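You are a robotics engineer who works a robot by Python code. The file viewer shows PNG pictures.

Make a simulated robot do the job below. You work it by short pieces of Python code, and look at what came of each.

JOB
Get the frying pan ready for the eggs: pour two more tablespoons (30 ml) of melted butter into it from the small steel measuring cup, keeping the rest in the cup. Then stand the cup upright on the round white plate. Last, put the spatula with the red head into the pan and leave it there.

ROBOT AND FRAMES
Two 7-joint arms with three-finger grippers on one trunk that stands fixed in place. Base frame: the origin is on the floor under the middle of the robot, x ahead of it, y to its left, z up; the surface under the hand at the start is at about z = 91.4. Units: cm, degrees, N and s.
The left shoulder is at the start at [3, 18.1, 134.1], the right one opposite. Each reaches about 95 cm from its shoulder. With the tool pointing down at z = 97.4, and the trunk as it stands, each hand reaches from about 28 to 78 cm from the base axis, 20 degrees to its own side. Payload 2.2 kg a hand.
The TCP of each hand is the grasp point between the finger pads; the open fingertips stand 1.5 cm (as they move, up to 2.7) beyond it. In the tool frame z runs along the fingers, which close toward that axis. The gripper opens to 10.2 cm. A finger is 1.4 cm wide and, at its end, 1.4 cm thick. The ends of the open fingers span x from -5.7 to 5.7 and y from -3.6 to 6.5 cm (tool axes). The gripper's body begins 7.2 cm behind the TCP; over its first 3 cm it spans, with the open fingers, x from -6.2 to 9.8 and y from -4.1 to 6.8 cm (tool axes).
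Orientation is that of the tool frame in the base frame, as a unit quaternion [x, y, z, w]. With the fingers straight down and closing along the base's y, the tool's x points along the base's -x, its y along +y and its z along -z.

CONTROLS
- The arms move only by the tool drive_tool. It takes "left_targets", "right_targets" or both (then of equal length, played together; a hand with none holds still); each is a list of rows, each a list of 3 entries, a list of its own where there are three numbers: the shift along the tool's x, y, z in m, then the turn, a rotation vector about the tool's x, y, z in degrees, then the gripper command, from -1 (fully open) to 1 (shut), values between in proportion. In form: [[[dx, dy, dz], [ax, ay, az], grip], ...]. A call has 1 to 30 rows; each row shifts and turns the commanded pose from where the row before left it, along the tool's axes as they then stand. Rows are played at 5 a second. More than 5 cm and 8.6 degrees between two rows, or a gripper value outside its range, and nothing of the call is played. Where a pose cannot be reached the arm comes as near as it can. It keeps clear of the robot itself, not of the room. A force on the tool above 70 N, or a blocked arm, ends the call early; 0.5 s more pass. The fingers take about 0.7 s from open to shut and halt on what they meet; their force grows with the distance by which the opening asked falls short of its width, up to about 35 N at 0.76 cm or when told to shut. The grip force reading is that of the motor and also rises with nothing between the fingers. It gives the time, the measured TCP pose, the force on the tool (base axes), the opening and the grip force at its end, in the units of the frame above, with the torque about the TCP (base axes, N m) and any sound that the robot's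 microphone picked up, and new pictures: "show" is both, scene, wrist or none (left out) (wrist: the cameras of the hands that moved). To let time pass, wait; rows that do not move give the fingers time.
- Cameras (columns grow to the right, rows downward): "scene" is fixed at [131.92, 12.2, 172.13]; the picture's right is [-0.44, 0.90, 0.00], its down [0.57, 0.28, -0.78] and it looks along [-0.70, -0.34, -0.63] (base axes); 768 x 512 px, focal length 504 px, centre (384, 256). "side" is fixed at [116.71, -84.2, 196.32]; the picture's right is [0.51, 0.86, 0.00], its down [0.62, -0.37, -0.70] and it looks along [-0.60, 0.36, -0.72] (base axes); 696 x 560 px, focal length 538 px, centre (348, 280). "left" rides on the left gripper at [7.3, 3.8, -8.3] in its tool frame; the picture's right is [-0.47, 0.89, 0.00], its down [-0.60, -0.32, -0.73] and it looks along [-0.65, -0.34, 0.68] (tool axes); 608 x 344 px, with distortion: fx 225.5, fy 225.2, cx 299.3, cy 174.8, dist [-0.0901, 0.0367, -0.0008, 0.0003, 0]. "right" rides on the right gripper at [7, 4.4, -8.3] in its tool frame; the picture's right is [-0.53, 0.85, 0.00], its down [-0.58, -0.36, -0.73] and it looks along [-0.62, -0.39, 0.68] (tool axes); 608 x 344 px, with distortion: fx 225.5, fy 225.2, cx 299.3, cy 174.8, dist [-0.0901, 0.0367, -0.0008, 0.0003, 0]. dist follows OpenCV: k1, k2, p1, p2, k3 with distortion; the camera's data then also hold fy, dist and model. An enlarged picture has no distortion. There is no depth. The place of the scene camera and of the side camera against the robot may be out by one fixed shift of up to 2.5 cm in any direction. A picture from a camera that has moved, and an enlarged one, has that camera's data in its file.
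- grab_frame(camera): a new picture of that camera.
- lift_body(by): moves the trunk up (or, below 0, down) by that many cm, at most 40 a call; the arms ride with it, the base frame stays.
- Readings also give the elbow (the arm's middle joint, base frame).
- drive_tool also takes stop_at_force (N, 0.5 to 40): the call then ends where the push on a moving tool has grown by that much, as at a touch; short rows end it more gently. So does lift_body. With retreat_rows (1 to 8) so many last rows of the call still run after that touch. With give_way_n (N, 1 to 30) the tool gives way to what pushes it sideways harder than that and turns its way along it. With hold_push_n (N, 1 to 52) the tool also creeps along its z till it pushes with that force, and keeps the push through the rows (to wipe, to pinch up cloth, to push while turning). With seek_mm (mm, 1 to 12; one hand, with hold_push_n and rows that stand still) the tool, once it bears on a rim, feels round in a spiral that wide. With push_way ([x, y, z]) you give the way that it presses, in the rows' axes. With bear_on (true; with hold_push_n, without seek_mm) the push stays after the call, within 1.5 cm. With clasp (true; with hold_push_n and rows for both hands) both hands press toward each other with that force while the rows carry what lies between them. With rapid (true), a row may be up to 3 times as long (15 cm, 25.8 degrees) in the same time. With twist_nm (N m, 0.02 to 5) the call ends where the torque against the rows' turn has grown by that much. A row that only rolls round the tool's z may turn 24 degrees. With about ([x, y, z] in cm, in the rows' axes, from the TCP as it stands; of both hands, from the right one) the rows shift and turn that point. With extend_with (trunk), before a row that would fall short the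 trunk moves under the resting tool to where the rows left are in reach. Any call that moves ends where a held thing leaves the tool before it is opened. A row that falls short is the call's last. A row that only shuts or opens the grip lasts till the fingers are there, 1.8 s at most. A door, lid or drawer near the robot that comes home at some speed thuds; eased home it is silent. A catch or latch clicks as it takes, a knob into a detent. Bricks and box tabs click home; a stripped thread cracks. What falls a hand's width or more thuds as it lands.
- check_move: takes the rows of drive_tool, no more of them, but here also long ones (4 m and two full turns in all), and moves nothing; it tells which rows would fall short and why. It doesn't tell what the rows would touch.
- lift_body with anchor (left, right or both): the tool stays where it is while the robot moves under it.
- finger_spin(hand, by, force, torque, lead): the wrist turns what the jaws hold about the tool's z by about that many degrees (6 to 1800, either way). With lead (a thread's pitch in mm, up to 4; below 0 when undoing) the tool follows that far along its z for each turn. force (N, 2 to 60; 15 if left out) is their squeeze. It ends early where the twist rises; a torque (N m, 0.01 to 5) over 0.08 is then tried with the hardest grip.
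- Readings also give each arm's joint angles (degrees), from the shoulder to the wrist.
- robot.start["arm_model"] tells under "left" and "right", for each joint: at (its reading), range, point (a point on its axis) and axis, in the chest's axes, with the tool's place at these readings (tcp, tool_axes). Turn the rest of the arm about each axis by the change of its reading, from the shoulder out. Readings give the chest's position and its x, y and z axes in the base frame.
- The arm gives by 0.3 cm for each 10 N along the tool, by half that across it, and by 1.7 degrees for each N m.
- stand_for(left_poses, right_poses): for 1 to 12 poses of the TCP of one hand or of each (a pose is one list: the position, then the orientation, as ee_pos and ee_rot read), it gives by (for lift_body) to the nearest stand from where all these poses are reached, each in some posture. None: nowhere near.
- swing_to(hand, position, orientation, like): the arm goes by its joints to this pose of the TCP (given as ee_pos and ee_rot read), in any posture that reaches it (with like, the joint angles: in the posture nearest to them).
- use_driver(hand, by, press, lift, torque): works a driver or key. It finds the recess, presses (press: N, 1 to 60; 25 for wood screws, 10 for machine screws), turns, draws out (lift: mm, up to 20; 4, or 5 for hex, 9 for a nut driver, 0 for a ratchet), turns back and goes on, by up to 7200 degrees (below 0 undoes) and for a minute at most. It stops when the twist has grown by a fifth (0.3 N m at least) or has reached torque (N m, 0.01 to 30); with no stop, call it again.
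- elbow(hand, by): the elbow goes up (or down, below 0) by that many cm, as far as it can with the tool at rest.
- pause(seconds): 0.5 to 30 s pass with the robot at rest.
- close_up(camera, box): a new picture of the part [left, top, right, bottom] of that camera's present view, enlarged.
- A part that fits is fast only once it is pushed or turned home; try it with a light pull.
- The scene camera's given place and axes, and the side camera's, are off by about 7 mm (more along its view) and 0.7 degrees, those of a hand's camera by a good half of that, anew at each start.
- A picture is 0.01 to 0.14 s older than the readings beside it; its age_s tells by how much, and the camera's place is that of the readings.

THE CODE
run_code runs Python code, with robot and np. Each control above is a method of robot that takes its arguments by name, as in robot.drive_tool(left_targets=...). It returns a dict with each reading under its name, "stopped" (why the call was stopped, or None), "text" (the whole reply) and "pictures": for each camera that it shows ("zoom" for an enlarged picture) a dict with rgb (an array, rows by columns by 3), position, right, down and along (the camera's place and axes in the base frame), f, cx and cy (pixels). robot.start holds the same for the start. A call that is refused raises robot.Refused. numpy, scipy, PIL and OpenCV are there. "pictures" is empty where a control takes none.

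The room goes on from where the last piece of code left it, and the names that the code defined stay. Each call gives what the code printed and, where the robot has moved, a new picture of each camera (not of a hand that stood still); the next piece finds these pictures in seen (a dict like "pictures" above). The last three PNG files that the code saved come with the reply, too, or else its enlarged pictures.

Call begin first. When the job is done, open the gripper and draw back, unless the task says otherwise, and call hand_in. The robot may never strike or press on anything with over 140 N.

Request:
begin()

```text
The code runs in /workdir/runs/start0.
t: 0.0
left_ee_pos: [53.08, -10.74, 137.74]
left_ee_rot: [-0.001, 1.0, 0.0, 0.0]
left_contact_force: [0.5, 0.5, 0.6]
left_torque: [0.0, 0.03, 0.01]
left_grip_width: 10.0
left_grip_force: 0.1
left_joint angles: [-35.9, 48.9, -13.7, 77.9, -16.4, 79.4, 40.7]
left_elbow: [25.49, 11.42, 163.62]
right_ee_pos: [34.47, -40.66, 134.43]
right_ee_rot: [-0.001, 1.0, 0.001, -0.001]
right_contact_force: [-0.4, 0.3, 0.2]
right_torque: [0.07, 0.01, 0.0]
right_grip_width: 9.95
right_grip_force: 0.1
right_joint angles: [22.5, -16.8, 20.3, 103.8, -20.3, 66.1, -15.3]
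right_elbow: [2.61, -30.31, 168.58]
trunk travel left (down, up): [-42.5, 11.5]
chest position: [0.42, -0.15, 133.91]
chest axes: [[1.0, -0.0002, -0.0025], [0.0002, 1.0, 0.0016], [0.0025, -0.0016, 1.0]]
at 0 s; pictures: scene, right, left, side
```

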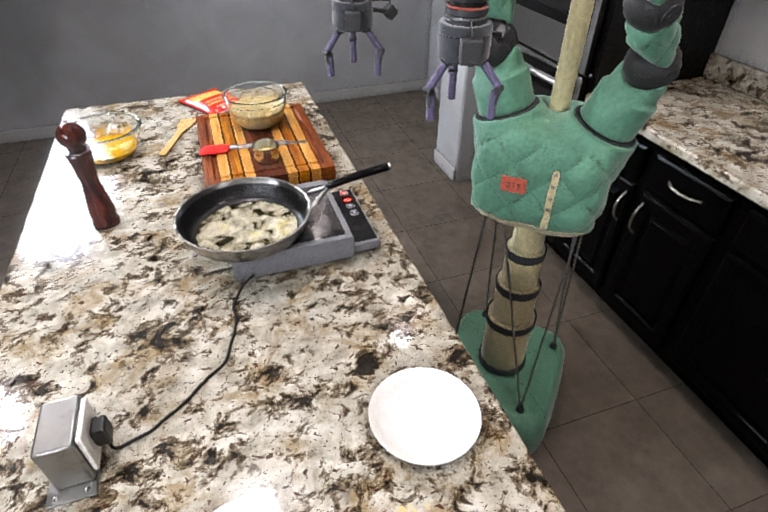

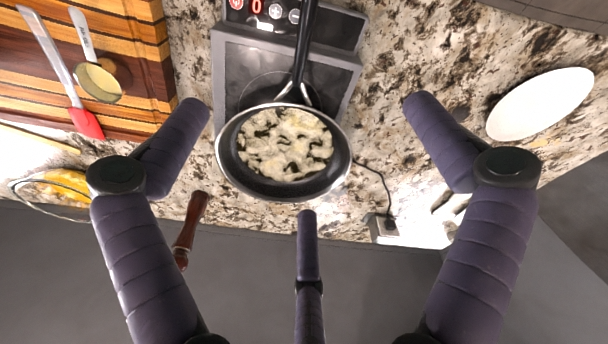

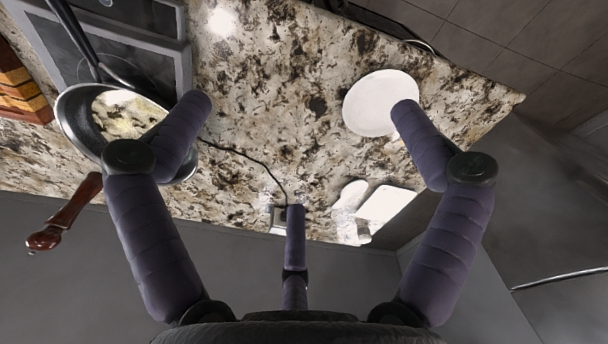

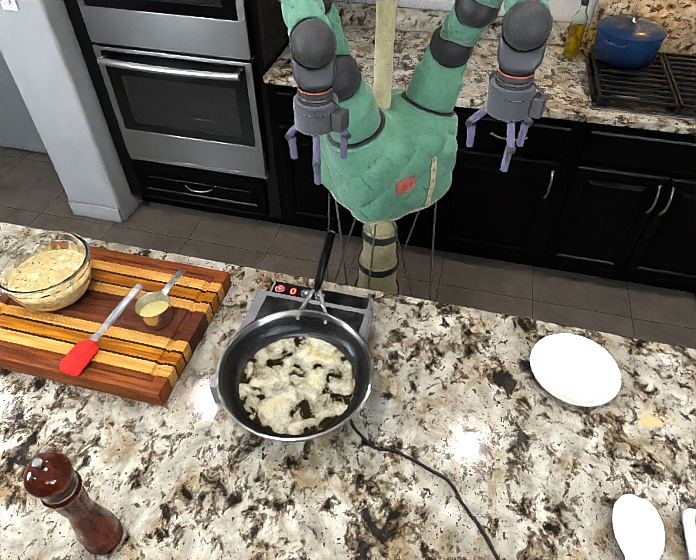

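```python
import numpy as np, json
from PIL import Image
print(robot.start.keys())
for k,v in robot.start.items():
    if k not in('pictures',): print(k, v)
for k,p in robot.start['pictures'].items():
    print(k,{a:b for a,b in p.items() if a!='rgb'})
r=robot.close_up(camera='side',box=[40,250,220,390]); Image.fromarray(r['pictures']['zoom']['rgb']).save('a.png'); print({a:b for a,b in r['pictures']['zoom'].items() if a!='rgb'})
r=robot.close_up(camera='scene',box=[190,110,320,190]); Image.fromarray(r['pictures']['zoom']['rgb']).save('b.png')
r=robot.close_up(camera='right',box=[0,0,170,150]); Image.fromarray(r['pictures']['zoom']['rgb']).save('c.png')
```

```text
dict_keys(['stopped', 'text', 't', 'left_ee_pos', 'left_ee_rot', 'left_contact_force', 'left_torque', 'left_grip_width', 'left_grip_force', 'left_joint angles', 'left_elbow', 'right_ee_pos', 'right_ee_rot', 'right_contact_force', 'right_torque', 'right_grip_width', 'right_grip_force', 'right_joint angles', 'right_elbow', 'trunk travel left (down, up)', 'chest position', 'chest axes', 'pictures', 'arm_model'])
stopped None
text t: 0.0
left_ee_pos: [53.08, -10.74, 137.74]
left_ee_rot: [-0.001, 1.0, 0.0, 0.0]
left_contact_force: [0.5, 0.5, 0.6]
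left_torque: [0.0, 0.03, 0.01]
left_grip_width: 10.0
left_grip_force: 0.1
left_joint angles: [-35.9, 48.9, -13.7, 77.9, -16.4, 79.4, 40.7]
left_elbow: [25.49, 11.42, 163.62]
right_ee_pos: [34.47, -40.66, 134.43]
right_ee_rot: [-0.001, 1.0, 0.001, -0.001]
right_contact_force: [-0.4, 0.3, 0.2]
right_torque: [0.07, 0.01, 0.0]
right_grip_width: 9.95
right_grip_force: 0.1
right_joint angles: [22.5, -16.8, 20.3, 103.8, -20.3, 66.1, -15.3]
right_elbow: [2.61, -30.31, 168.58]
trunk travel left (down, up): [-42.5, 11.5]
chest position: [0.42, -0.15, 133.91]
chest axes: [[1.0, -0.0002, -0.0025], [0.0002, 1.0, 0.0016], [0.0025, -0.0016, 1.0]]
t 0.0
left_ee_pos [53.08, -10.74, 137.74]
left_ee_rot [-0.001, 1.0, 0.0, 0.0]
left_contact_force [0.5, 0.5, 0.6]
left_torque [0.0, 0.03, 0.01]
left_grip_width 10.0
left_grip_force 0.1
left_joint angles [-35.9, 48.9, -13.7, 77.9, -16.4, 79.4, 40.7]
left_elbow [25.49, 11.42, 163.62]
right_ee_pos [34.47, -40.66, 134.43]
right_ee_rot [-0.001, 1.0, 0.001, -0.001]
right_contact_force [-0.4, 0.3, 0.2]
right_torque [0.07, 0.01, 0.0]
right_grip_width 9.95
right_grip_force 0.1
right_joint angles [22.5, -16.8, 20.3, 103.8, -20.3, 66.1, -15.3]
right_elbow [2.61, -30.31, 168.58]
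trunk travel left (down, up) [-42.5, 11.5]
chest position [0.42, -0.15, 133.91]
chest axes [[1.0, -0.0002, -0.0025], [0.0002, 1.0, 0.0016], [0.0025, -0.0016, 1.0]]
arm_model {'left': {'at': [-35.93, 48.9, -13.72, 77.87, -16.42, 79.37, 40.71], 'range': [[-129.0, 129.0], [-84.0, 118.0], [-26.0, 95.0], [2.0, 147.0], [-164.0, 164.0], [-115.0, 115.0], [-172.0, 172.0]], 'point': [[2.71, 12.57, -15.61], [2.67, 18.34, 0.11], [14.05, 14.8, 14.55], [25.27, 11.67, 29.69], [34.71, 4.95, 31.29], [52.23, -10.13, 27.07], [52.26, -10.15, 20.07]], 'axis': [[-0.0023, 0.3444, 0.9388], [0.5875, 0.7602, -0.2774], [0.5875, 0.7602, -0.2774], [0.5875, 0.7602, -0.2774], [-0.7455, 0.6418, 0.1797], [0.6525, 0.7578, 0.0006], [-0.0041, 0.0027, 1.0]], 'slides': [False, False, False, False, False, False, False], 'tcp': [52.32, -10.19, 4.22], 'tool_axes': [[-1.0, 0.0004, -0.0041], [0.0004, 1.0, -0.0027], [0.0041, -0.0027, -1.0]]}, 'right': {'at': [22.49, -16.83, 20.31, 103.77, -20.27, 66.09, -15.29], 'range': [[-129.0, 129.0], [-84.0, 118.0], [-26.0, 95.0], [2.0, 147.0], [-164.0, 164.0], [-115.0, 115.0], [-172.0, 172.0]], 'point': [[2.71, -12.19, -15.57], [2.67, -17.91, 0.17], [-2.38, -22.08, 17.71], [2.13, -30.15, 34.42], [12.94, -34.48, 33.25], [33.7, -40.16, 23.82], [33.73, -40.18, 16.82]], 'axis': [[0.0023, 0.3414, -0.9399], [0.3817, 0.8685, 0.3164], [0.3817, 0.8685, 0.3164], [0.3817, 0.8685, 0.3164], [0.8834, -0.2421, -0.4012], [0.2639, 0.9646, -0.001], [0.004, -0.0021, -1.0]], 'slides': [False, False, False, False, False, False, False], 'tcp': [33.79, -40.21, 0.97], 'tool_axes': [[-1.0, 0.0002, -0.004], [0.0002, 1.0, -0.0021], [0.004, -0.0021, -1.0]]}}
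scene {'position': array([131.92,  12.2 , 172.13]), 'right': array([-0.44 ,  0.898,  0.   ]), 'down': array([ 0.5655,  0.2771, -0.7768]), 'along': array([-0.6976, -0.3418, -0.6297]), 'f': 503.8, 'cx': 384.0, 'cy': 256.0, 'age_s': 0.082}
right {'position': array([ 27.51, -36.35, 142.84]), 'right': array([5.348e-01, 8.450e-01, 6.000e-04]), 'down': array([ 0.5782, -0.3665,  0.7289]), 'along': array([ 0.6162, -0.3896, -0.6845]), 'f': 225.5, 'cx': 299.3, 'cy': 174.8, 'fy': 225.2, 'dist': array([-0.0901,  0.0367, -0.0008,  0.0003,  0.    ]), 'model': 'radial', 'age_s': 0.019}
left {'position': array([ 45.68,  -6.79, 146.04]), 'right': array([0.4664, 0.8846, 0.0014]), 'down': array([ 0.6023, -0.3187,  0.7319]), 'along': array([ 0.6478, -0.3405, -0.6814]), 'f': 225.5, 'cx': 299.3, 'cy': 174.8, 'fy': 225.2, 'dist': array([-0.0901,  0.0367, -0.0008,  0.0003,  0.    ]), 'model': 'radial', 'age_s': 0.024}
side {'position': array([116.71, -84.2 , 196.32]), 'right': array([0.5112, 0.8595, 0.    ]), 'down': array([ 0.6152, -0.3659, -0.6983]), 'along': array([-0.6002,  0.357 , -0.7158]), 'f': 537.9, 'cx': 348.0, 'cy': 280.0, 'age_s': 0.1}
{'position': array([116.71, -84.2 , 196.32]), 'right': array([0.5112, 0.8595, 0.    ]), 'down': array([ 0.6152, -0.3659, -0.6983]), 'along': array([-0.6002,  0.357 , -0.7158]), 'f': 2080.0, 'cx': 1190.9, 'cy': 125.3, 'age_s': 0.1}
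at 0 s; pictures: a.png, b.png, c.png
```

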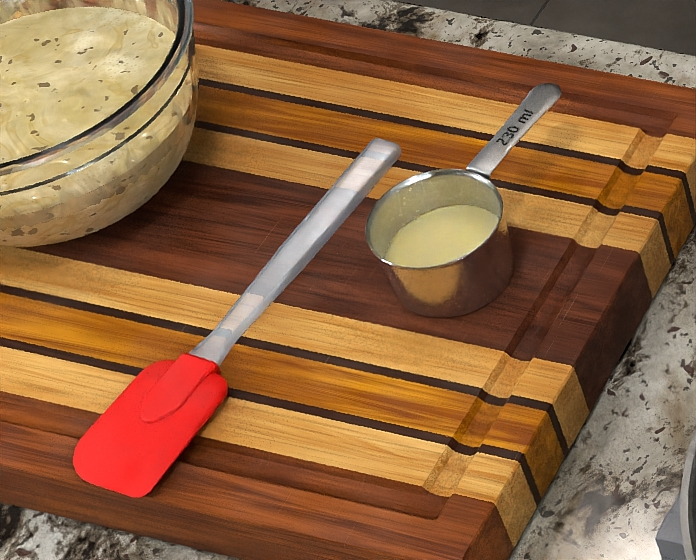

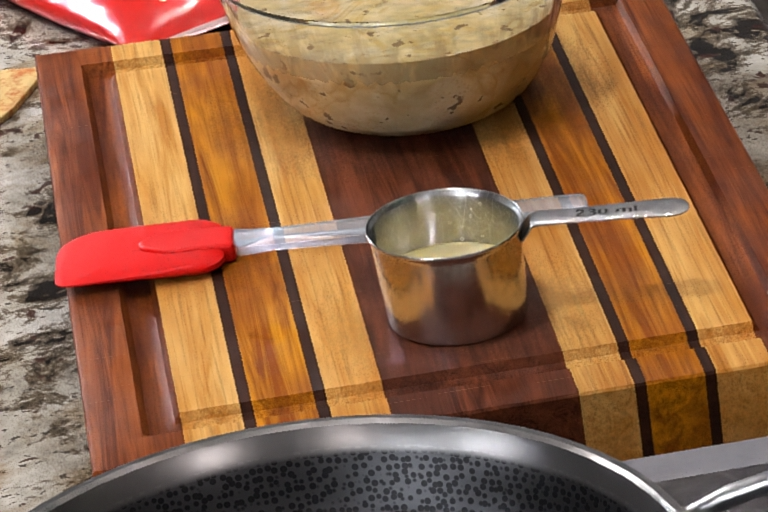

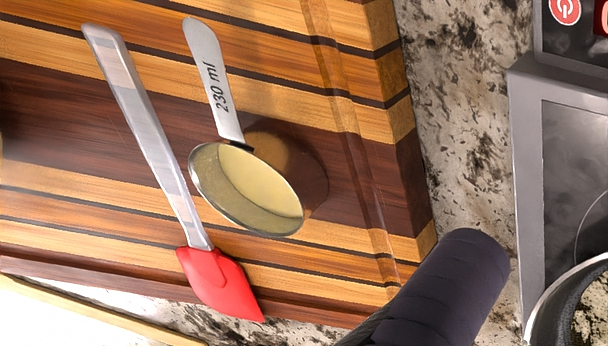

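```python
import cv2
from scipy.spatial.transform import Rotation as Rot
from scipy.optimize import least_squares
np.set_printoptions(precision=2,suppress=True)
def ray(p,u,v):
    f=p['f']; fy=p.get('fy',f)
    if 'dist' in p and p['dist'] is not None and np.any(np.array(p['dist'])!=0):
        K=np.array([[f,0,p['cx']],[0,fy,p['cy']],[0,0,1.]])
        xy=cv2.undistortPointsIter(np.array([[[u,v]]],float),K,np.array(p['dist'],float),None,None,(3,100,1e-9))[0,0]
    else: xy=np.array([(u-p['cx'])/f,(v-p['cy'])/fy])
    d=xy[0]*np.array(p['right'])+xy[1]*np.array(p['down'])+np.array(p['along'])
    return np.array(p['position'],float),d/np.linalg.norm(d)
def proj(p,X):
    X=np.atleast_2d(X)-np.array(p['position'])
    z=X@np.array(p['along']); x=X@np.array(p['right'])/z; y=X@np.array(p['down'])/z
    f=p['f']; fy=p.get('fy',f)
    if 'dist' in p and p['dist'] is not None:
        k1,k2,p1,p2,k3=p['dist']; r2=x*x+y*y; s=1+k1*r2+k2*r2*r2+k3*r2**3
        x,y=x*s+2*p1*x*y+p2*(r2+2*x*x), y*s+p1*(r2+2*y*y)+2*p2*x*y
    return np.stack([f*x+p['cx'],fy*y+p['cy']],1)
def onz(p,u,v,z):
    o,d=ray(p,u,v); return o+d*(z-o[2])/d[2]
def tri(obs):
    A=np.zeros((3,3));b=np.zeros(3);L=[]
    for p,u,v in obs:
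        o,d=ray(p,u,v);M=np.eye(3)-np.outer(d,d);A+=M;b+=M@o;L.append((o,M))
    X=np.linalg.solve(A,b)
    return X,np.array([np.linalg.norm(M@(X-o)) for o,M in L])
def zoom(cam,box,name=None):
    z=robot.close_up(camera=cam,box=box)['pictures']['zoom']
    if name: Image.fromarray(z['rgb']).save(name)
    return z
P0=robot.start['pictures']
za=zoom('side',[40,250,220,390]);zb=zoom('scene',[190,110,320,190]);zc=zoom('right',[0,0,170,150])
print({a:b for a,b in zc.items() if a!='rgb'})
print('handle tip',tri([(za,552,86),(zb,688,205),(zc,189,18)]), tri([(za,552,86),(zb,688,205)]))
print('rim c',tri([(za,434,218),(zb,445,224),(zc,246,189)]), tri([(za,434,218),(zb,445,224)]))
print('spat end',tri([(za,386,142),(zb,585,198),(zc,97,26)]),tri([(za,386,142),(zb,585,198)]))
print('spat neck',tri([(za,204,360),(zb,234,241),(zc,199,248)]),tri([(za,204,360),(zb,234,241)]))
print('plate',tri([(P0['side'],576,370),(P0['scene'],425,416),(P0['left'],381,103)]),tri([(P0['side'],576,370),(P0['scene'],425,416)]))
print('pan',tri([(P0['side'],294,375),(P0['scene'],242,217),(P0['right'],283,152)]),tri([(P0['side'],294,375),(P0['scene'],242,217)]))
print('panhandle',tri([(P0['side'],331,232),(P0['scene'],390,165)]))
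```

```text
{'position': array([ 27.51, -36.35, 142.84]), 'right': array([0.53, 0.84, 0.  ]), 'down': array([ 0.58, -0.37,  0.73]), 'along': array([ 0.62, -0.39, -0.68]), 'f': 489.6, 'cx': 708.6, 'cy': 400.7, 'age_s': 0.019}
handle tip (array([ 14.13, -70.77, 101.75]), array([0.62, 1.17, 1.32])) (array([ 15.13, -71.09, 102.89]), array([0.46, 0.46]))
rim c (array([ 21.65, -80.67, 101.74]), array([0.72, 1.19, 1.4 ])) (array([ 22.59, -80.85, 103.04]), array([0.48, 0.48]))
spat end (array([  9.01, -81.18,  97.38]), array([0.72, 1.35, 1.64])) (array([ 10.19, -81.43,  98.87]), array([0.43, 0.43]))
spat neck (array([ 21.4 , -95.71,  97.41]), array([0.69, 1.06, 1.15])) (array([ 22.37, -95.61,  98.71]), array([0.49, 0.49]))
plate (array([81.94, -2.77, 93.39]), array([0.17, 1.28, 1.2 ])) (array([82.68, -3.74, 94.64]), array([0.24, 0.24]))
pan (array([ 56.39, -60.93, 102.18]), array([0.54, 1.95, 2.14])) (array([ 57.47, -61.69, 103.99]), array([0.43, 0.43]))
panhandle (array([ 28.46, -36.52, 109.77]), array([0.48, 0.48]))
at 0 s; pictures: 005_zoom.png, 006_zoom.png, 007_zoom.png
```

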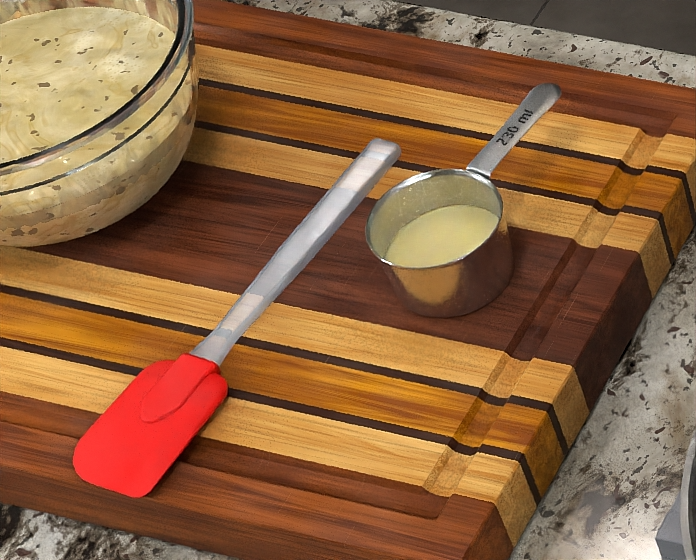

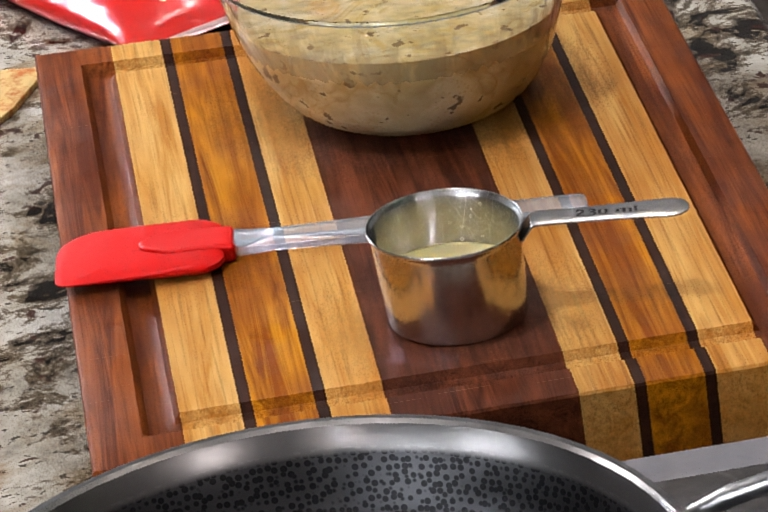

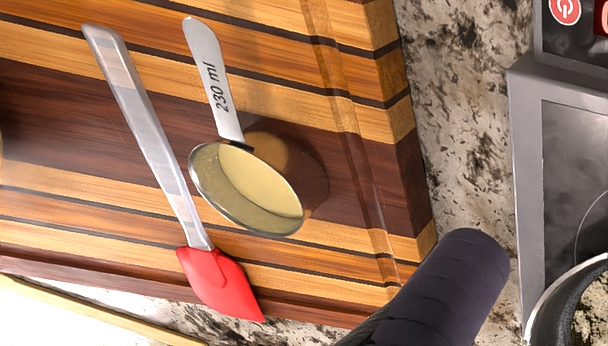

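```python
from scipy.spatial.transform import Slerp
S=dict(robot.start)
def upd(r):
    for k,v in r.items():
        if k!='pictures': S[k]=v
    return r
def pose(h='right'):
    return np.array(S[h+'_ee_pos'],float),Rot.from_quat(S[h+'_ee_rot'])
RD=Rot.from_quat([0,1,0,0])
def Rz(a): return Rot.from_euler('z',a,degrees=True)
def Rax(ax,a):
    ax=np.array(ax,float); return Rot.from_rotvec(ax/np.linalg.norm(ax)*np.radians(a))
def az(a): return np.array([np.cos(np.radians(a)),np.sin(np.radians(a)),0.])
G={'right':-1,'left':-1}
def rows_from(poses,p0,R0,g):
    rows=[]
    for i,(p,R) in enumerate(poses):
        d=R0.inv().apply(p-p0)/100; a=np.degrees((R0.inv()*R).as_rotvec())
        rows.append([d.tolist(),a.tolist(),float(g[i] if hasattr(g,'__len__') else g)]); p0,R0=p,R
    return rows
def interp(p0,R0,p1,R1,step=3,astep=6,ease=True,n=None,about=None):
    p1=np.array(p1,float)
    D=np.linalg.norm(p1-p0);A=np.degrees((R0.inv()*R1).magnitude())
    k=1.5 if ease else 1
    if n is None: n=max(1,int(np.ceil(k*max(D/step,A/astep))))
    t=np.arange(1,n+1)/n
    if ease: t=3*t**2-2*t**3
    rv=(R0.inv()*R1).as_rotvec()
    out=[]
    for s in t:
        R=R0*Rot.from_rotvec(rv*s)
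        if about is None: p=p0+(p1-p0)*s
        else:
            q0=p0+R0.apply(about);q1=p1+R1.apply(about); p=q0+(q1-q0)*s-R.apply(about)
        out.append((p,R))
    return out
def brief(r,h='right'):
    print('t',r.get('t'),'stop',r.get('stopped'),'pos',r[h+'_ee_pos'],'rot',r[h+'_ee_rot'],'F',r[h+'_contact_force'],'T',r[h+'_torque'],'w',r[h+'_grip_width'],'gf',r[h+'_grip_force'])
def play(rows,h='right',verbose=True,**kw):
    r=None
    for i in range(0,len(rows),30):
        r=upd(robot.drive_tool(**{h+'_targets':rows[i:i+30]},**kw))
        if r['stopped']: print('STOPPED',r['stopped']); break
    if verbose: brief(r,h)
    return r
def goto(p1,R1=None,g=None,h='right',step=3,astep=6,ease=True,n=None,about=None,verbose=True,**kw):
    p0,R0=pose(h)
    if R1 is None: R1=R0
    if g is not None: G[h]=g
    return play(rows_from(interp(p0,R0,p1,R1,step,astep,ease,n,about),p0,R0,G[h]),h,verbose,**kw)
def chk(poses,h='right'):
    p0,R0=pose(h)
    r=robot.check_move(**{h+'_targets':rows_from([(np.array(p,float),R) for p,R in poses],p0,R0,G[h])}); print(r['text']); return r
def stand(poses,h='right'):
    r=robot.stand_for(**{h+'_poses':[list(map(float,p))+R.as_quat().tolist() for p,R in poses]}); print(r['text']); return r
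for x in (72,75,78,81):
    try: stand([([x,-3.5,96],Rz(60)*RD)])
    except Exception as e: print(e)
chk([([21.6,-80.5,118],Rz(-23)*RD),([21.6,-80.5,99],Rz(-23)*RD)])
r=goto([21.6,-78,118],Rz(-23)*RD,step=4)
print(r['text'])
```

```text
by: None
by: None
by: None
by: None
every row is in reach
t 4.7 stop None pos [21.4, -77.94, 118.27] rot [0.199, 0.98, 0.0, 0.003] F [0.0, -0.7, 0.5] T [0.02, 0.01, 0.01] w 9.95 gf 0.1
t: 4.7
left_ee_pos: [53.1, -10.7, 137.74]
left_ee_rot: [-0.001, 1.0, 0.001, -0.001]
left_contact_force: [-0.6, 0.3, 0.4]
left_torque: [-0.01, -0.03, 0.03]
left_grip_width: 10.0
left_grip_force: 0.0
left_joint angles: [-35.8, 48.8, -13.7, 78.0, -16.4, 79.4, 40.5]
left_elbow: [25.64, 11.26, 163.51]
right_ee_pos: [21.4, -77.94, 118.27]
right_ee_rot: [0.199, 0.98, 0.0, 0.003]
right_contact_force: [0.0, -0.7, 0.5]
right_torque: [0.02, 0.01, 0.01]
right_grip_width: 9.95
right_grip_force: 0.1
right_joint angles: [71.3, 23.0, 13.4, 64.4, -6.9, 60.0, -45.8]
right_elbow: [10.04, -47.62, 155.44]
right joints allow a turn about the tool's z of: [210.0, -120.0]
trunk travel left (down, up): [-42.5, 11.5]
chest position: [0.32, -0.42, 134.03]
chest axes: [[1.0, 0.0, -0.0024], [0.0, 1.0, 0.0027], [0.0024, -0.0027, 1.0]]
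at 5 s; pictures: scene, right, side
```

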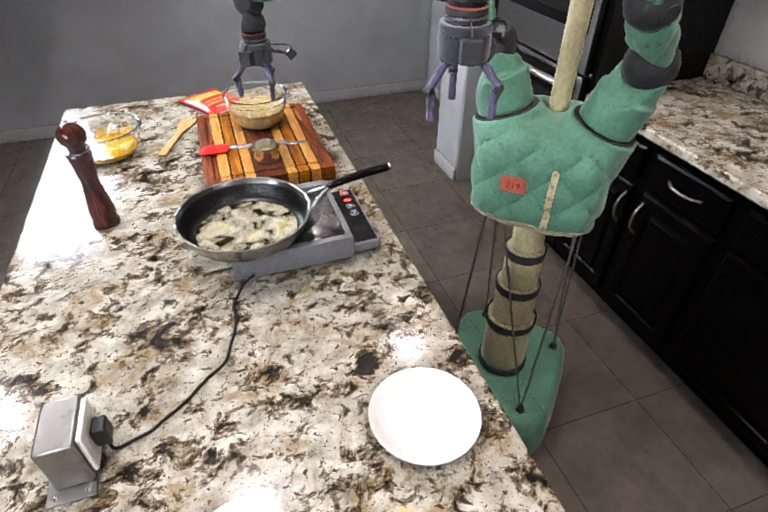

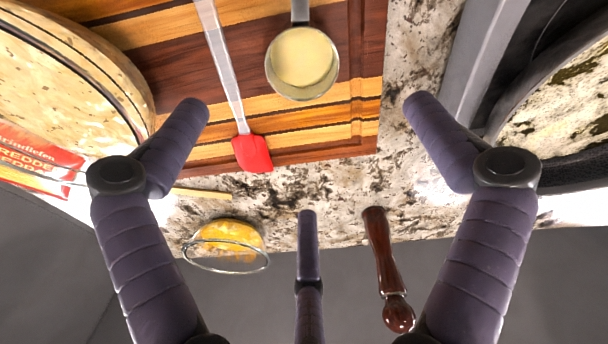

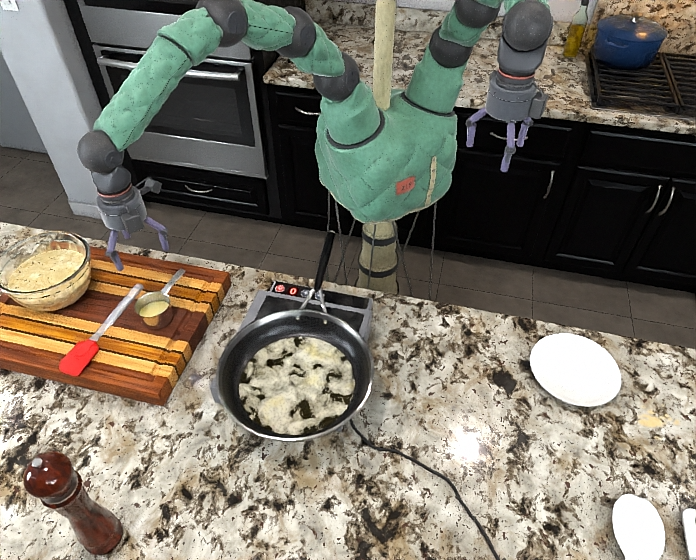

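```python
V=[]
z=zoom('right',[220,0,390,120],'a.png');V.append(z)
print({a:b for a,b in z.items() if a!='rgb'})
for tilt in (0,15,25,35,45):
  for d in (0,3,6,8,10,14):
    p=np.array([81.5,-3,98])-d*az(11)
    R=Rax(az(101),-tilt)*Rz(60)*RD
    r=robot.stand_for(right_poses=[p.tolist()+R.as_quat().tolist()]); print(tilt,d,r['text'].replace('\n',' '),end=' | ')
  print()
print(R.apply([0,0,1]))
```

```text
{'position': array([ 16.8 , -71.06, 126.56]), 'right': array([0.82, 0.57, 0.  ]), 'down': array([ 0.38, -0.56,  0.73]), 'along': array([ 0.42, -0.6 , -0.68]), 'f': 606.0, 'cx': 287.8, 'cy': 493.7, 'age_s': 0.039}
0 0 by: None | 0 3 by: None | 0 6 by: None | 0 8 by: None | 0 10 by: None | 0 14 by: None | 
15 0 by: None | 15 3 by: None | 15 6 by: None | 15 8 by: None | 15 10 by: 10.0 | 15 14 by: 10.0 | 
25 0 by: None | 25 3 by: 0.0 | 25 6 by: 10.0 | 25 8 by: 10.0 | 25 10 by: 10.0 | 25 14 by: 0.0 | 
35 0 by: 0.0 | 35 3 by: 0.0 | 35 6 by: 10.0 | 35 8 by: 0.0 | 35 10 by: 0.0 | 35 14 by: 0.0 | 
45 0 by: 0.0 | 45 3 by: 0.0 | 45 6 by: 0.0 | 45 8 by: 0.0 | 45 10 by: 0.0 | 45 14 by: 0.0 | 
[ 0.69  0.13 -0.71]
at 5 s; pictures: scene, side, a.png
```

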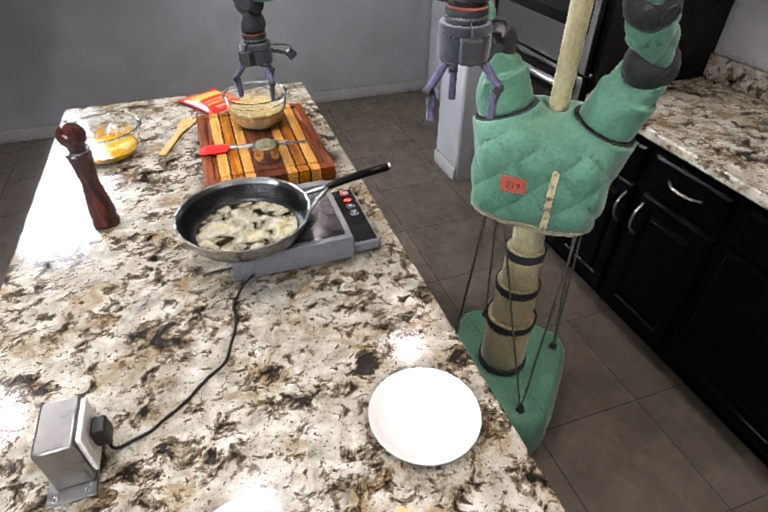

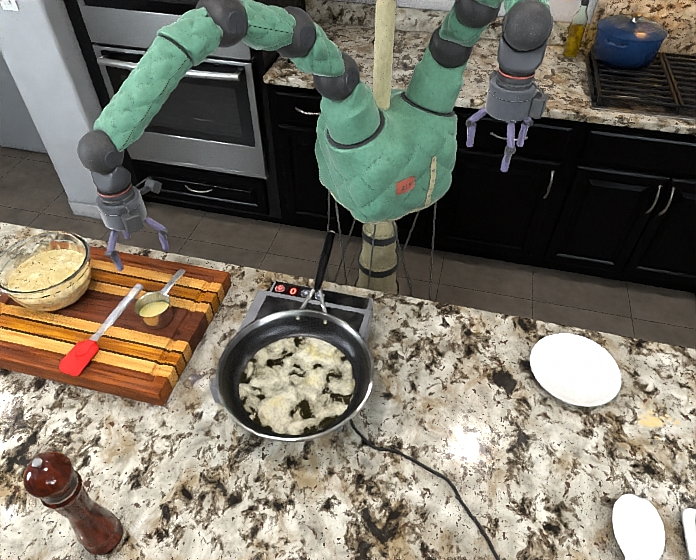

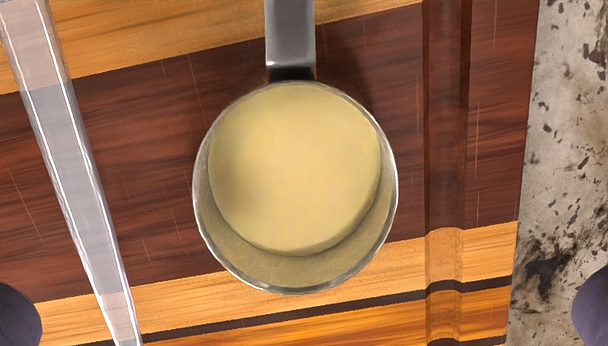

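```python
L=[]
r=goto([60,-6,122],Rz(25)*RD,h='left',step=4)
robot.pause(seconds=0.5)
p=robot.grab_frame(camera='left')['pictures']['left'];L.append(p);Image.fromarray(p['rgb']).save('a.png')
r=goto([62,16,120],Rz(-10)*RD,h='left',step=4)
robot.pause(seconds=0.5)
p=robot.grab_frame(camera='left')['pictures']['left'];L.append(p);Image.fromarray(p['rgb']).save('b.png')
r=goto([36,40,132],Rz(10)*RD,h='left',step=4)
for tilt in (0,10,15,20,25,35):
  for d in (0,3,6,8,10,14):
    p=np.array([81.5,-3,98])-d*az(11)
    R=Rax(az(101),-tilt)*Rz(60)*RD
    r=robot.stand_for(right_poses=[p.tolist()+R.as_quat().tolist()]); print(tilt,d,r['text'].replace('\n',' '),end=' | ')
  print()
```

```text
t 7.4 stop None pos [59.86, -5.75, 122.17] rot [-0.215, 0.977, 0.0, -0.001] F [-0.3, -0.9, 0.4] T [-0.01, -0.01, 0.0] w 10.0 gf 0.0
t 10.1 stop None pos [61.82, 16.03, 120.04] rot [0.088, 0.996, -0.002, 0.002] F [-0.5, 0.6, 0.1] T [0.01, -0.01, -0.02] w 10.0 gf 0.1
t 14.1 stop None pos [36.14, 39.78, 131.97] rot [-0.089, 0.996, 0.001, 0.002] F [0.5, -0.4, -1.0] T [0.01, -0.05, 0.06] w 10.0 gf 0.0
0 0 by: None | 0 3 by: None | 0 6 by: None | 0 8 by: None | 0 10 by: None | 0 14 by: -10.0 | 
10 0 by: None | 10 3 by: None | 10 6 by: None | 10 8 by: -10.0 | 10 10 by: -10.0 | 10 14 by: -10.0 | 
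15 0 by: None | 15 3 by: None | 15 6 by: -10.0 | 15 8 by: -10.0 | 15 10 by: -10.0 | 15 14 by: -10.0 | 
20 0 by: None | 20 3 by: None | 20 6 by: -10.0 | 20 8 by: -10.0 | 20 10 by: -10.0 | 20 14 by: -10.0 | 
25 0 by: None | 25 3 by: -10.0 | 25 6 by: -10.0 | 25 8 by: -10.0 | 25 10 by: -10.0 | 25 14 by: 0.0 | 
35 0 by: -10.0 | 35 3 by: -10.0 | 35 6 by: -10.0 | 35 8 by: -10.0 | 35 10 by: -10.0 | 35 14 by: 0.0 |
at 14 s; pictures: scene, left, side, a.png, b.png
```

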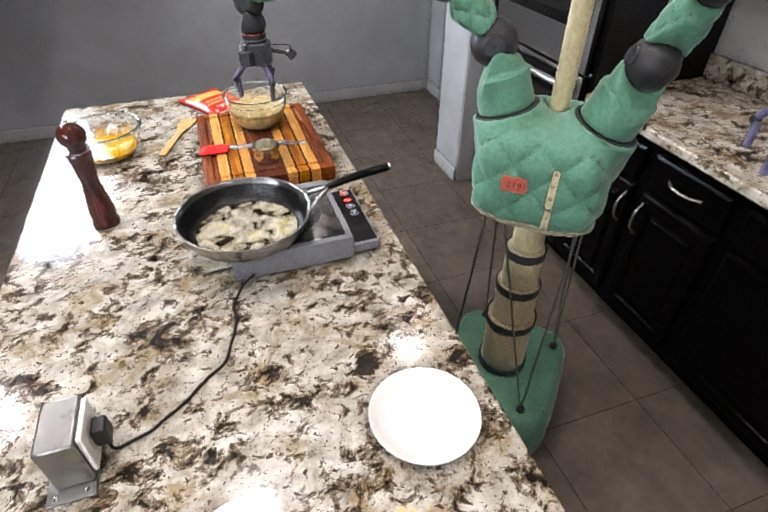

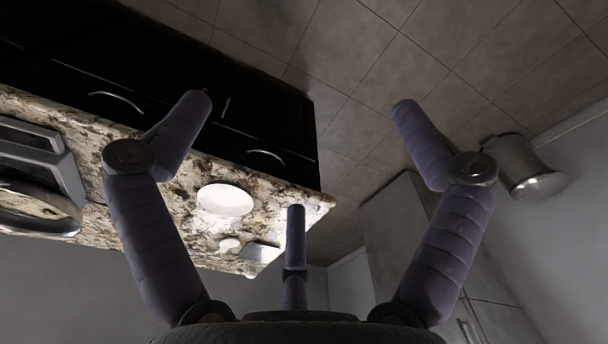

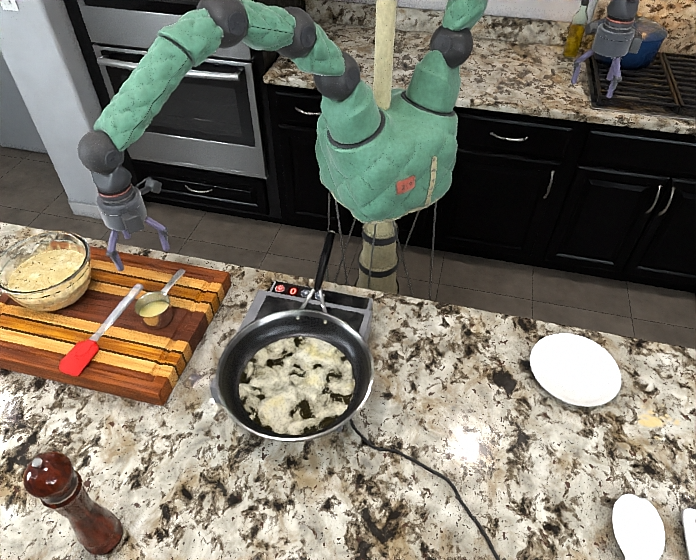

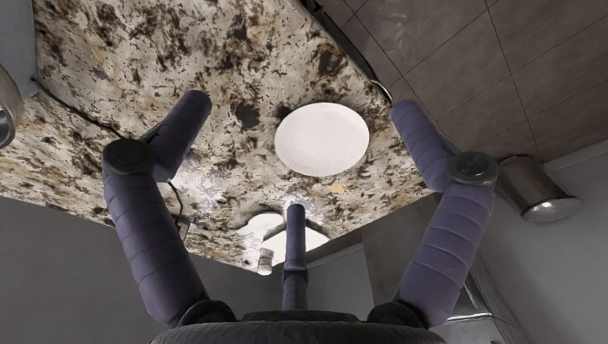

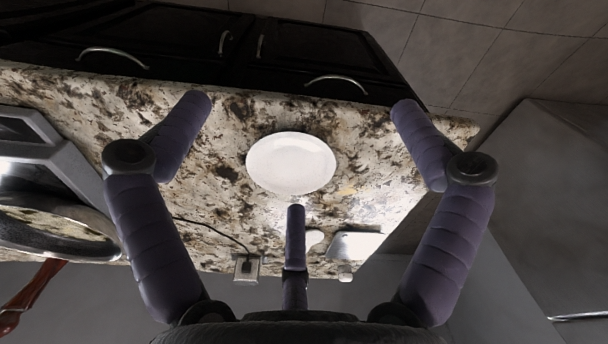

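```python
def zoom_at(cam,X,half,name=None,asp=None):
    p=robot.grab_frame(camera=cam)['pictures'][cam]
    u,v=proj(p,X)[0]; H,W=p['rgb'].shape[:2]
    hw=half*W/H if asp is None else half*asp
    u=np.clip(u,hw,W-hw); v=np.clip(v,half,H-half)
    return zoom(cam,[int(round(u-hw)),int(round(v-half)),int(round(u+hw)),int(round(v+half))],name)
C0=np.array([21.4,-80.3,100])
VF=[]
ims=[]
for yaw,back,zz in ((-23,5,110),(35,4,110),(-85,4,110)):
    p=C0+az(148+yaw)*back; p[2]=zz
    goto(p,Rz(yaw)*RD,step=3,astep=8)
    upd(robot.pause(seconds=1))
    VF.append(robot.grab_frame(camera='right')['pictures']['right'])
    z=zoom_at('right',C0,60);V.append(z);ims.append(z['rgb'])
for i,n in enumerate('abc'):
    Image.fromarray(np.vstack([ims[i],VF[i]['rgb']]) if ims[i].shape[1]==608 else ims[i]).save(n+'.png')
print([i.shape for i in ims])
```

```text
t 15.5 stop None pos [18.34, -76.07, 109.98] rot [0.2, 0.98, -0.002, -0.001] F [0.3, -0.6, -0.7] T [-0.03, 0.01, 0.01] w 9.95 gf 0.1
t 19.2 stop None pos [17.45, -80.62, 109.95] rot [-0.301, 0.954, -0.001, 0.0] F [-0.1, 0.0, -0.9] T [0.0, 0.01, 0.01] w 9.95 gf 0.1
t 25.6 stop None pos [23.2, -76.66, 109.97] rot [0.676, 0.737, 0.001, -0.002] F [-0.1, -0.7, -0.8] T [-0.02, 0.02, -0.01] w 9.95 gf 0.0
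[(346, 608, 3), (346, 608, 3), (346, 608, 3)]
at 27 s; pictures: scene, right, side, a.png, b.png, c.png
```

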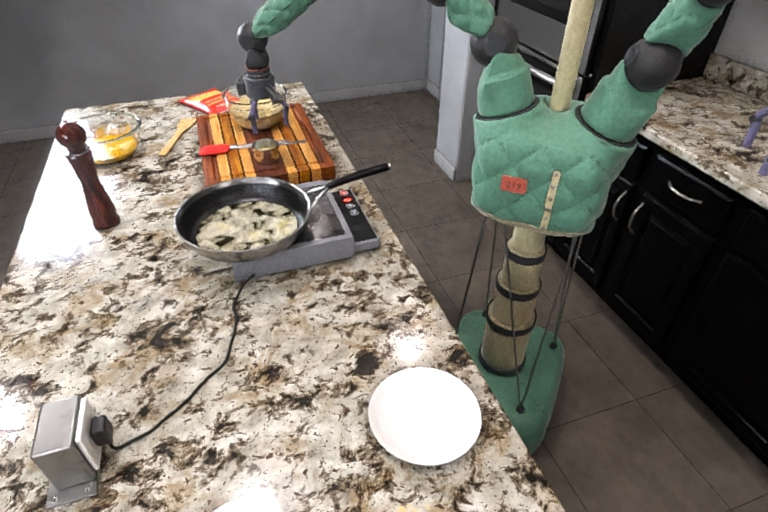

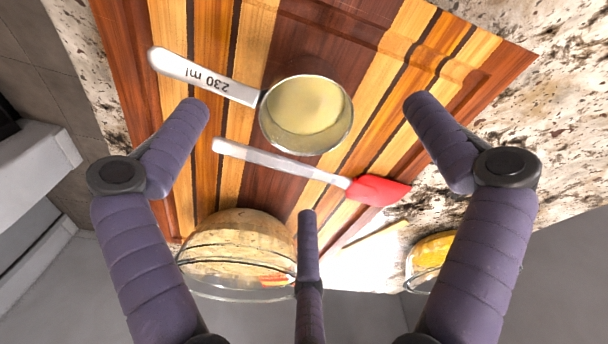

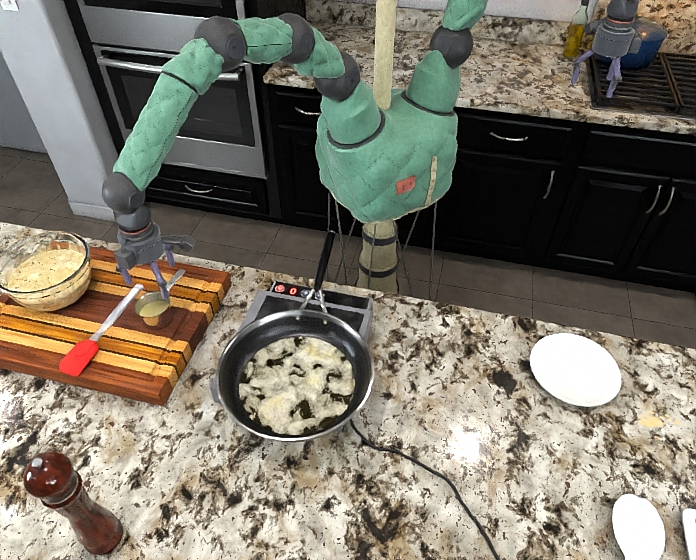

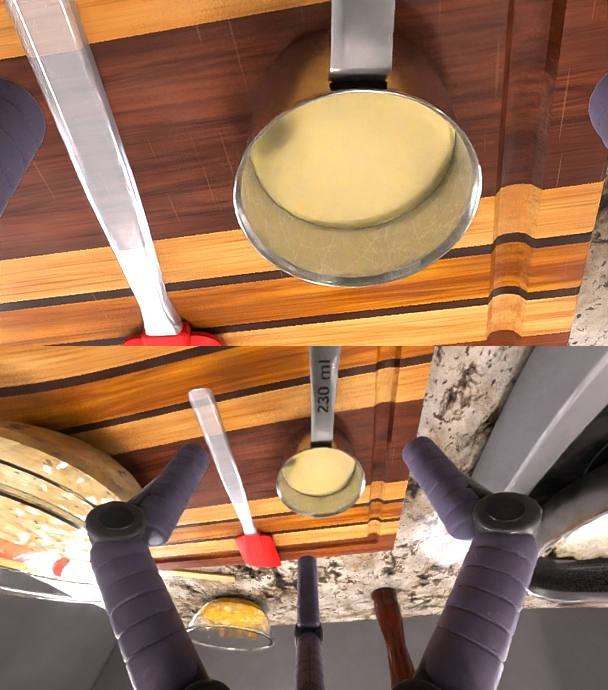

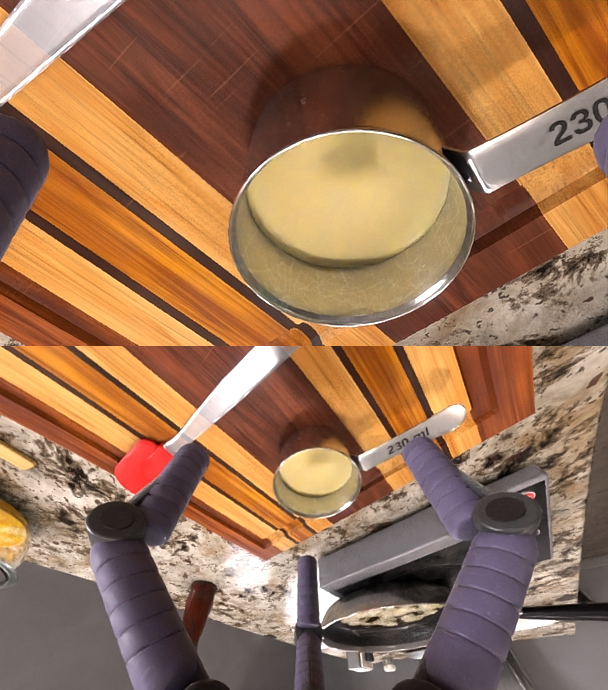

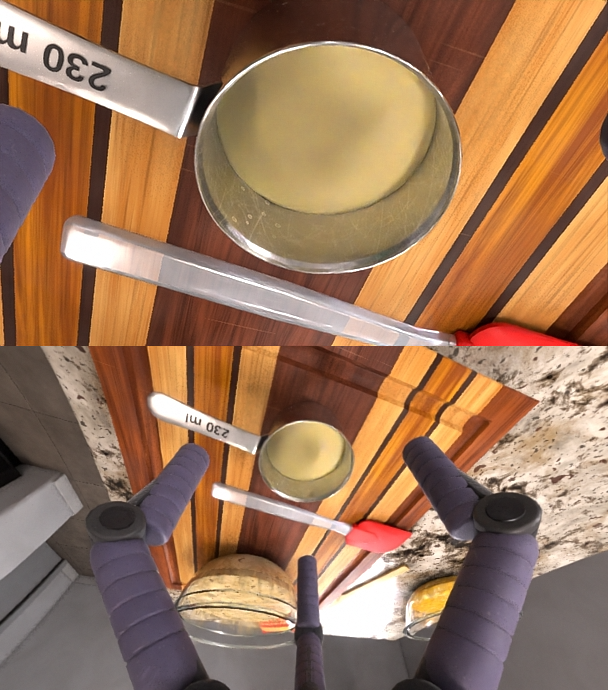

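```python
def ortho(p,z,x0,x1,y0,y1,res):
    xs=np.arange(x0,x1,res);ys=np.arange(y0,y1,res)
    X,Y=np.meshgrid(xs,ys);P=np.stack([X.ravel(),Y.ravel(),np.full(X.size,z)],1)
    uv=proj(p,P).astype(np.float32)
    Q=P-np.array(p['position']);dz=Q@np.array(p['along']);rr=np.linalg.norm(Q,axis=1)
    bad=(dz/rr<0.5); uv[bad]=-10
    return cv2.remap(p['rgb'],uv[:,0].reshape(X.shape),uv[:,1].reshape(X.shape),cv2.INTER_CUBIC)
# more calibration views over the counter and board
CAL=[('right',p) for p in VF]+[('right',P0['right'])]
for pos,yaw in (([27,-72,116],-60),([30,-66,120],-23),([24,-74,118],20),([38,-62,122],30),([34,-76,120],-23)):
    goto(pos,Rz(yaw)*RD,step=4,astep=8,verbose=False); upd(robot.pause(seconds=0.7))
    CAL.append(('right',robot.grab_frame(camera='right')['pictures']['right']))
goto([21,-66,125],Rz(-23)*RD,step=4,astep=8);upd(robot.pause(seconds=0.7))
CAL.append(('right',robot.grab_frame(camera='right')['pictures']['right']))
CAL+= [('left',P0['left'])]+[('left',p) for p in L]
for box in ([0,330,280,560],[200,330,480,560],[400,290,690,530]): CAL.append(('side',zoom('side',box)))
for box in ([40,90,340,290],[100,230,400,430],[280,260,580,460]): CAL.append(('scene',zoom('scene',box)))
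O=[ortho(p,91.4,0,110,-125,15,0.15) for c,p in CAL]
Image.fromarray(np.vstack([np.hstack([cv2.resize(o,None,fx=.4,fy=.4) for o in O[i:i+6]]) for i in (0,6,12)])).save('a.png')
print(len(O))
```

```text
t 42.1 stop None pos [21.26, -65.79, 125.18] rot [0.201, 0.98, 0.0, -0.002] F [0.6, 0.7, -0.1] T [-0.02, 0.0, 0.02] w 9.95 gf 0.0
19
at 43 s; pictures: scene, right, side, a.png
```

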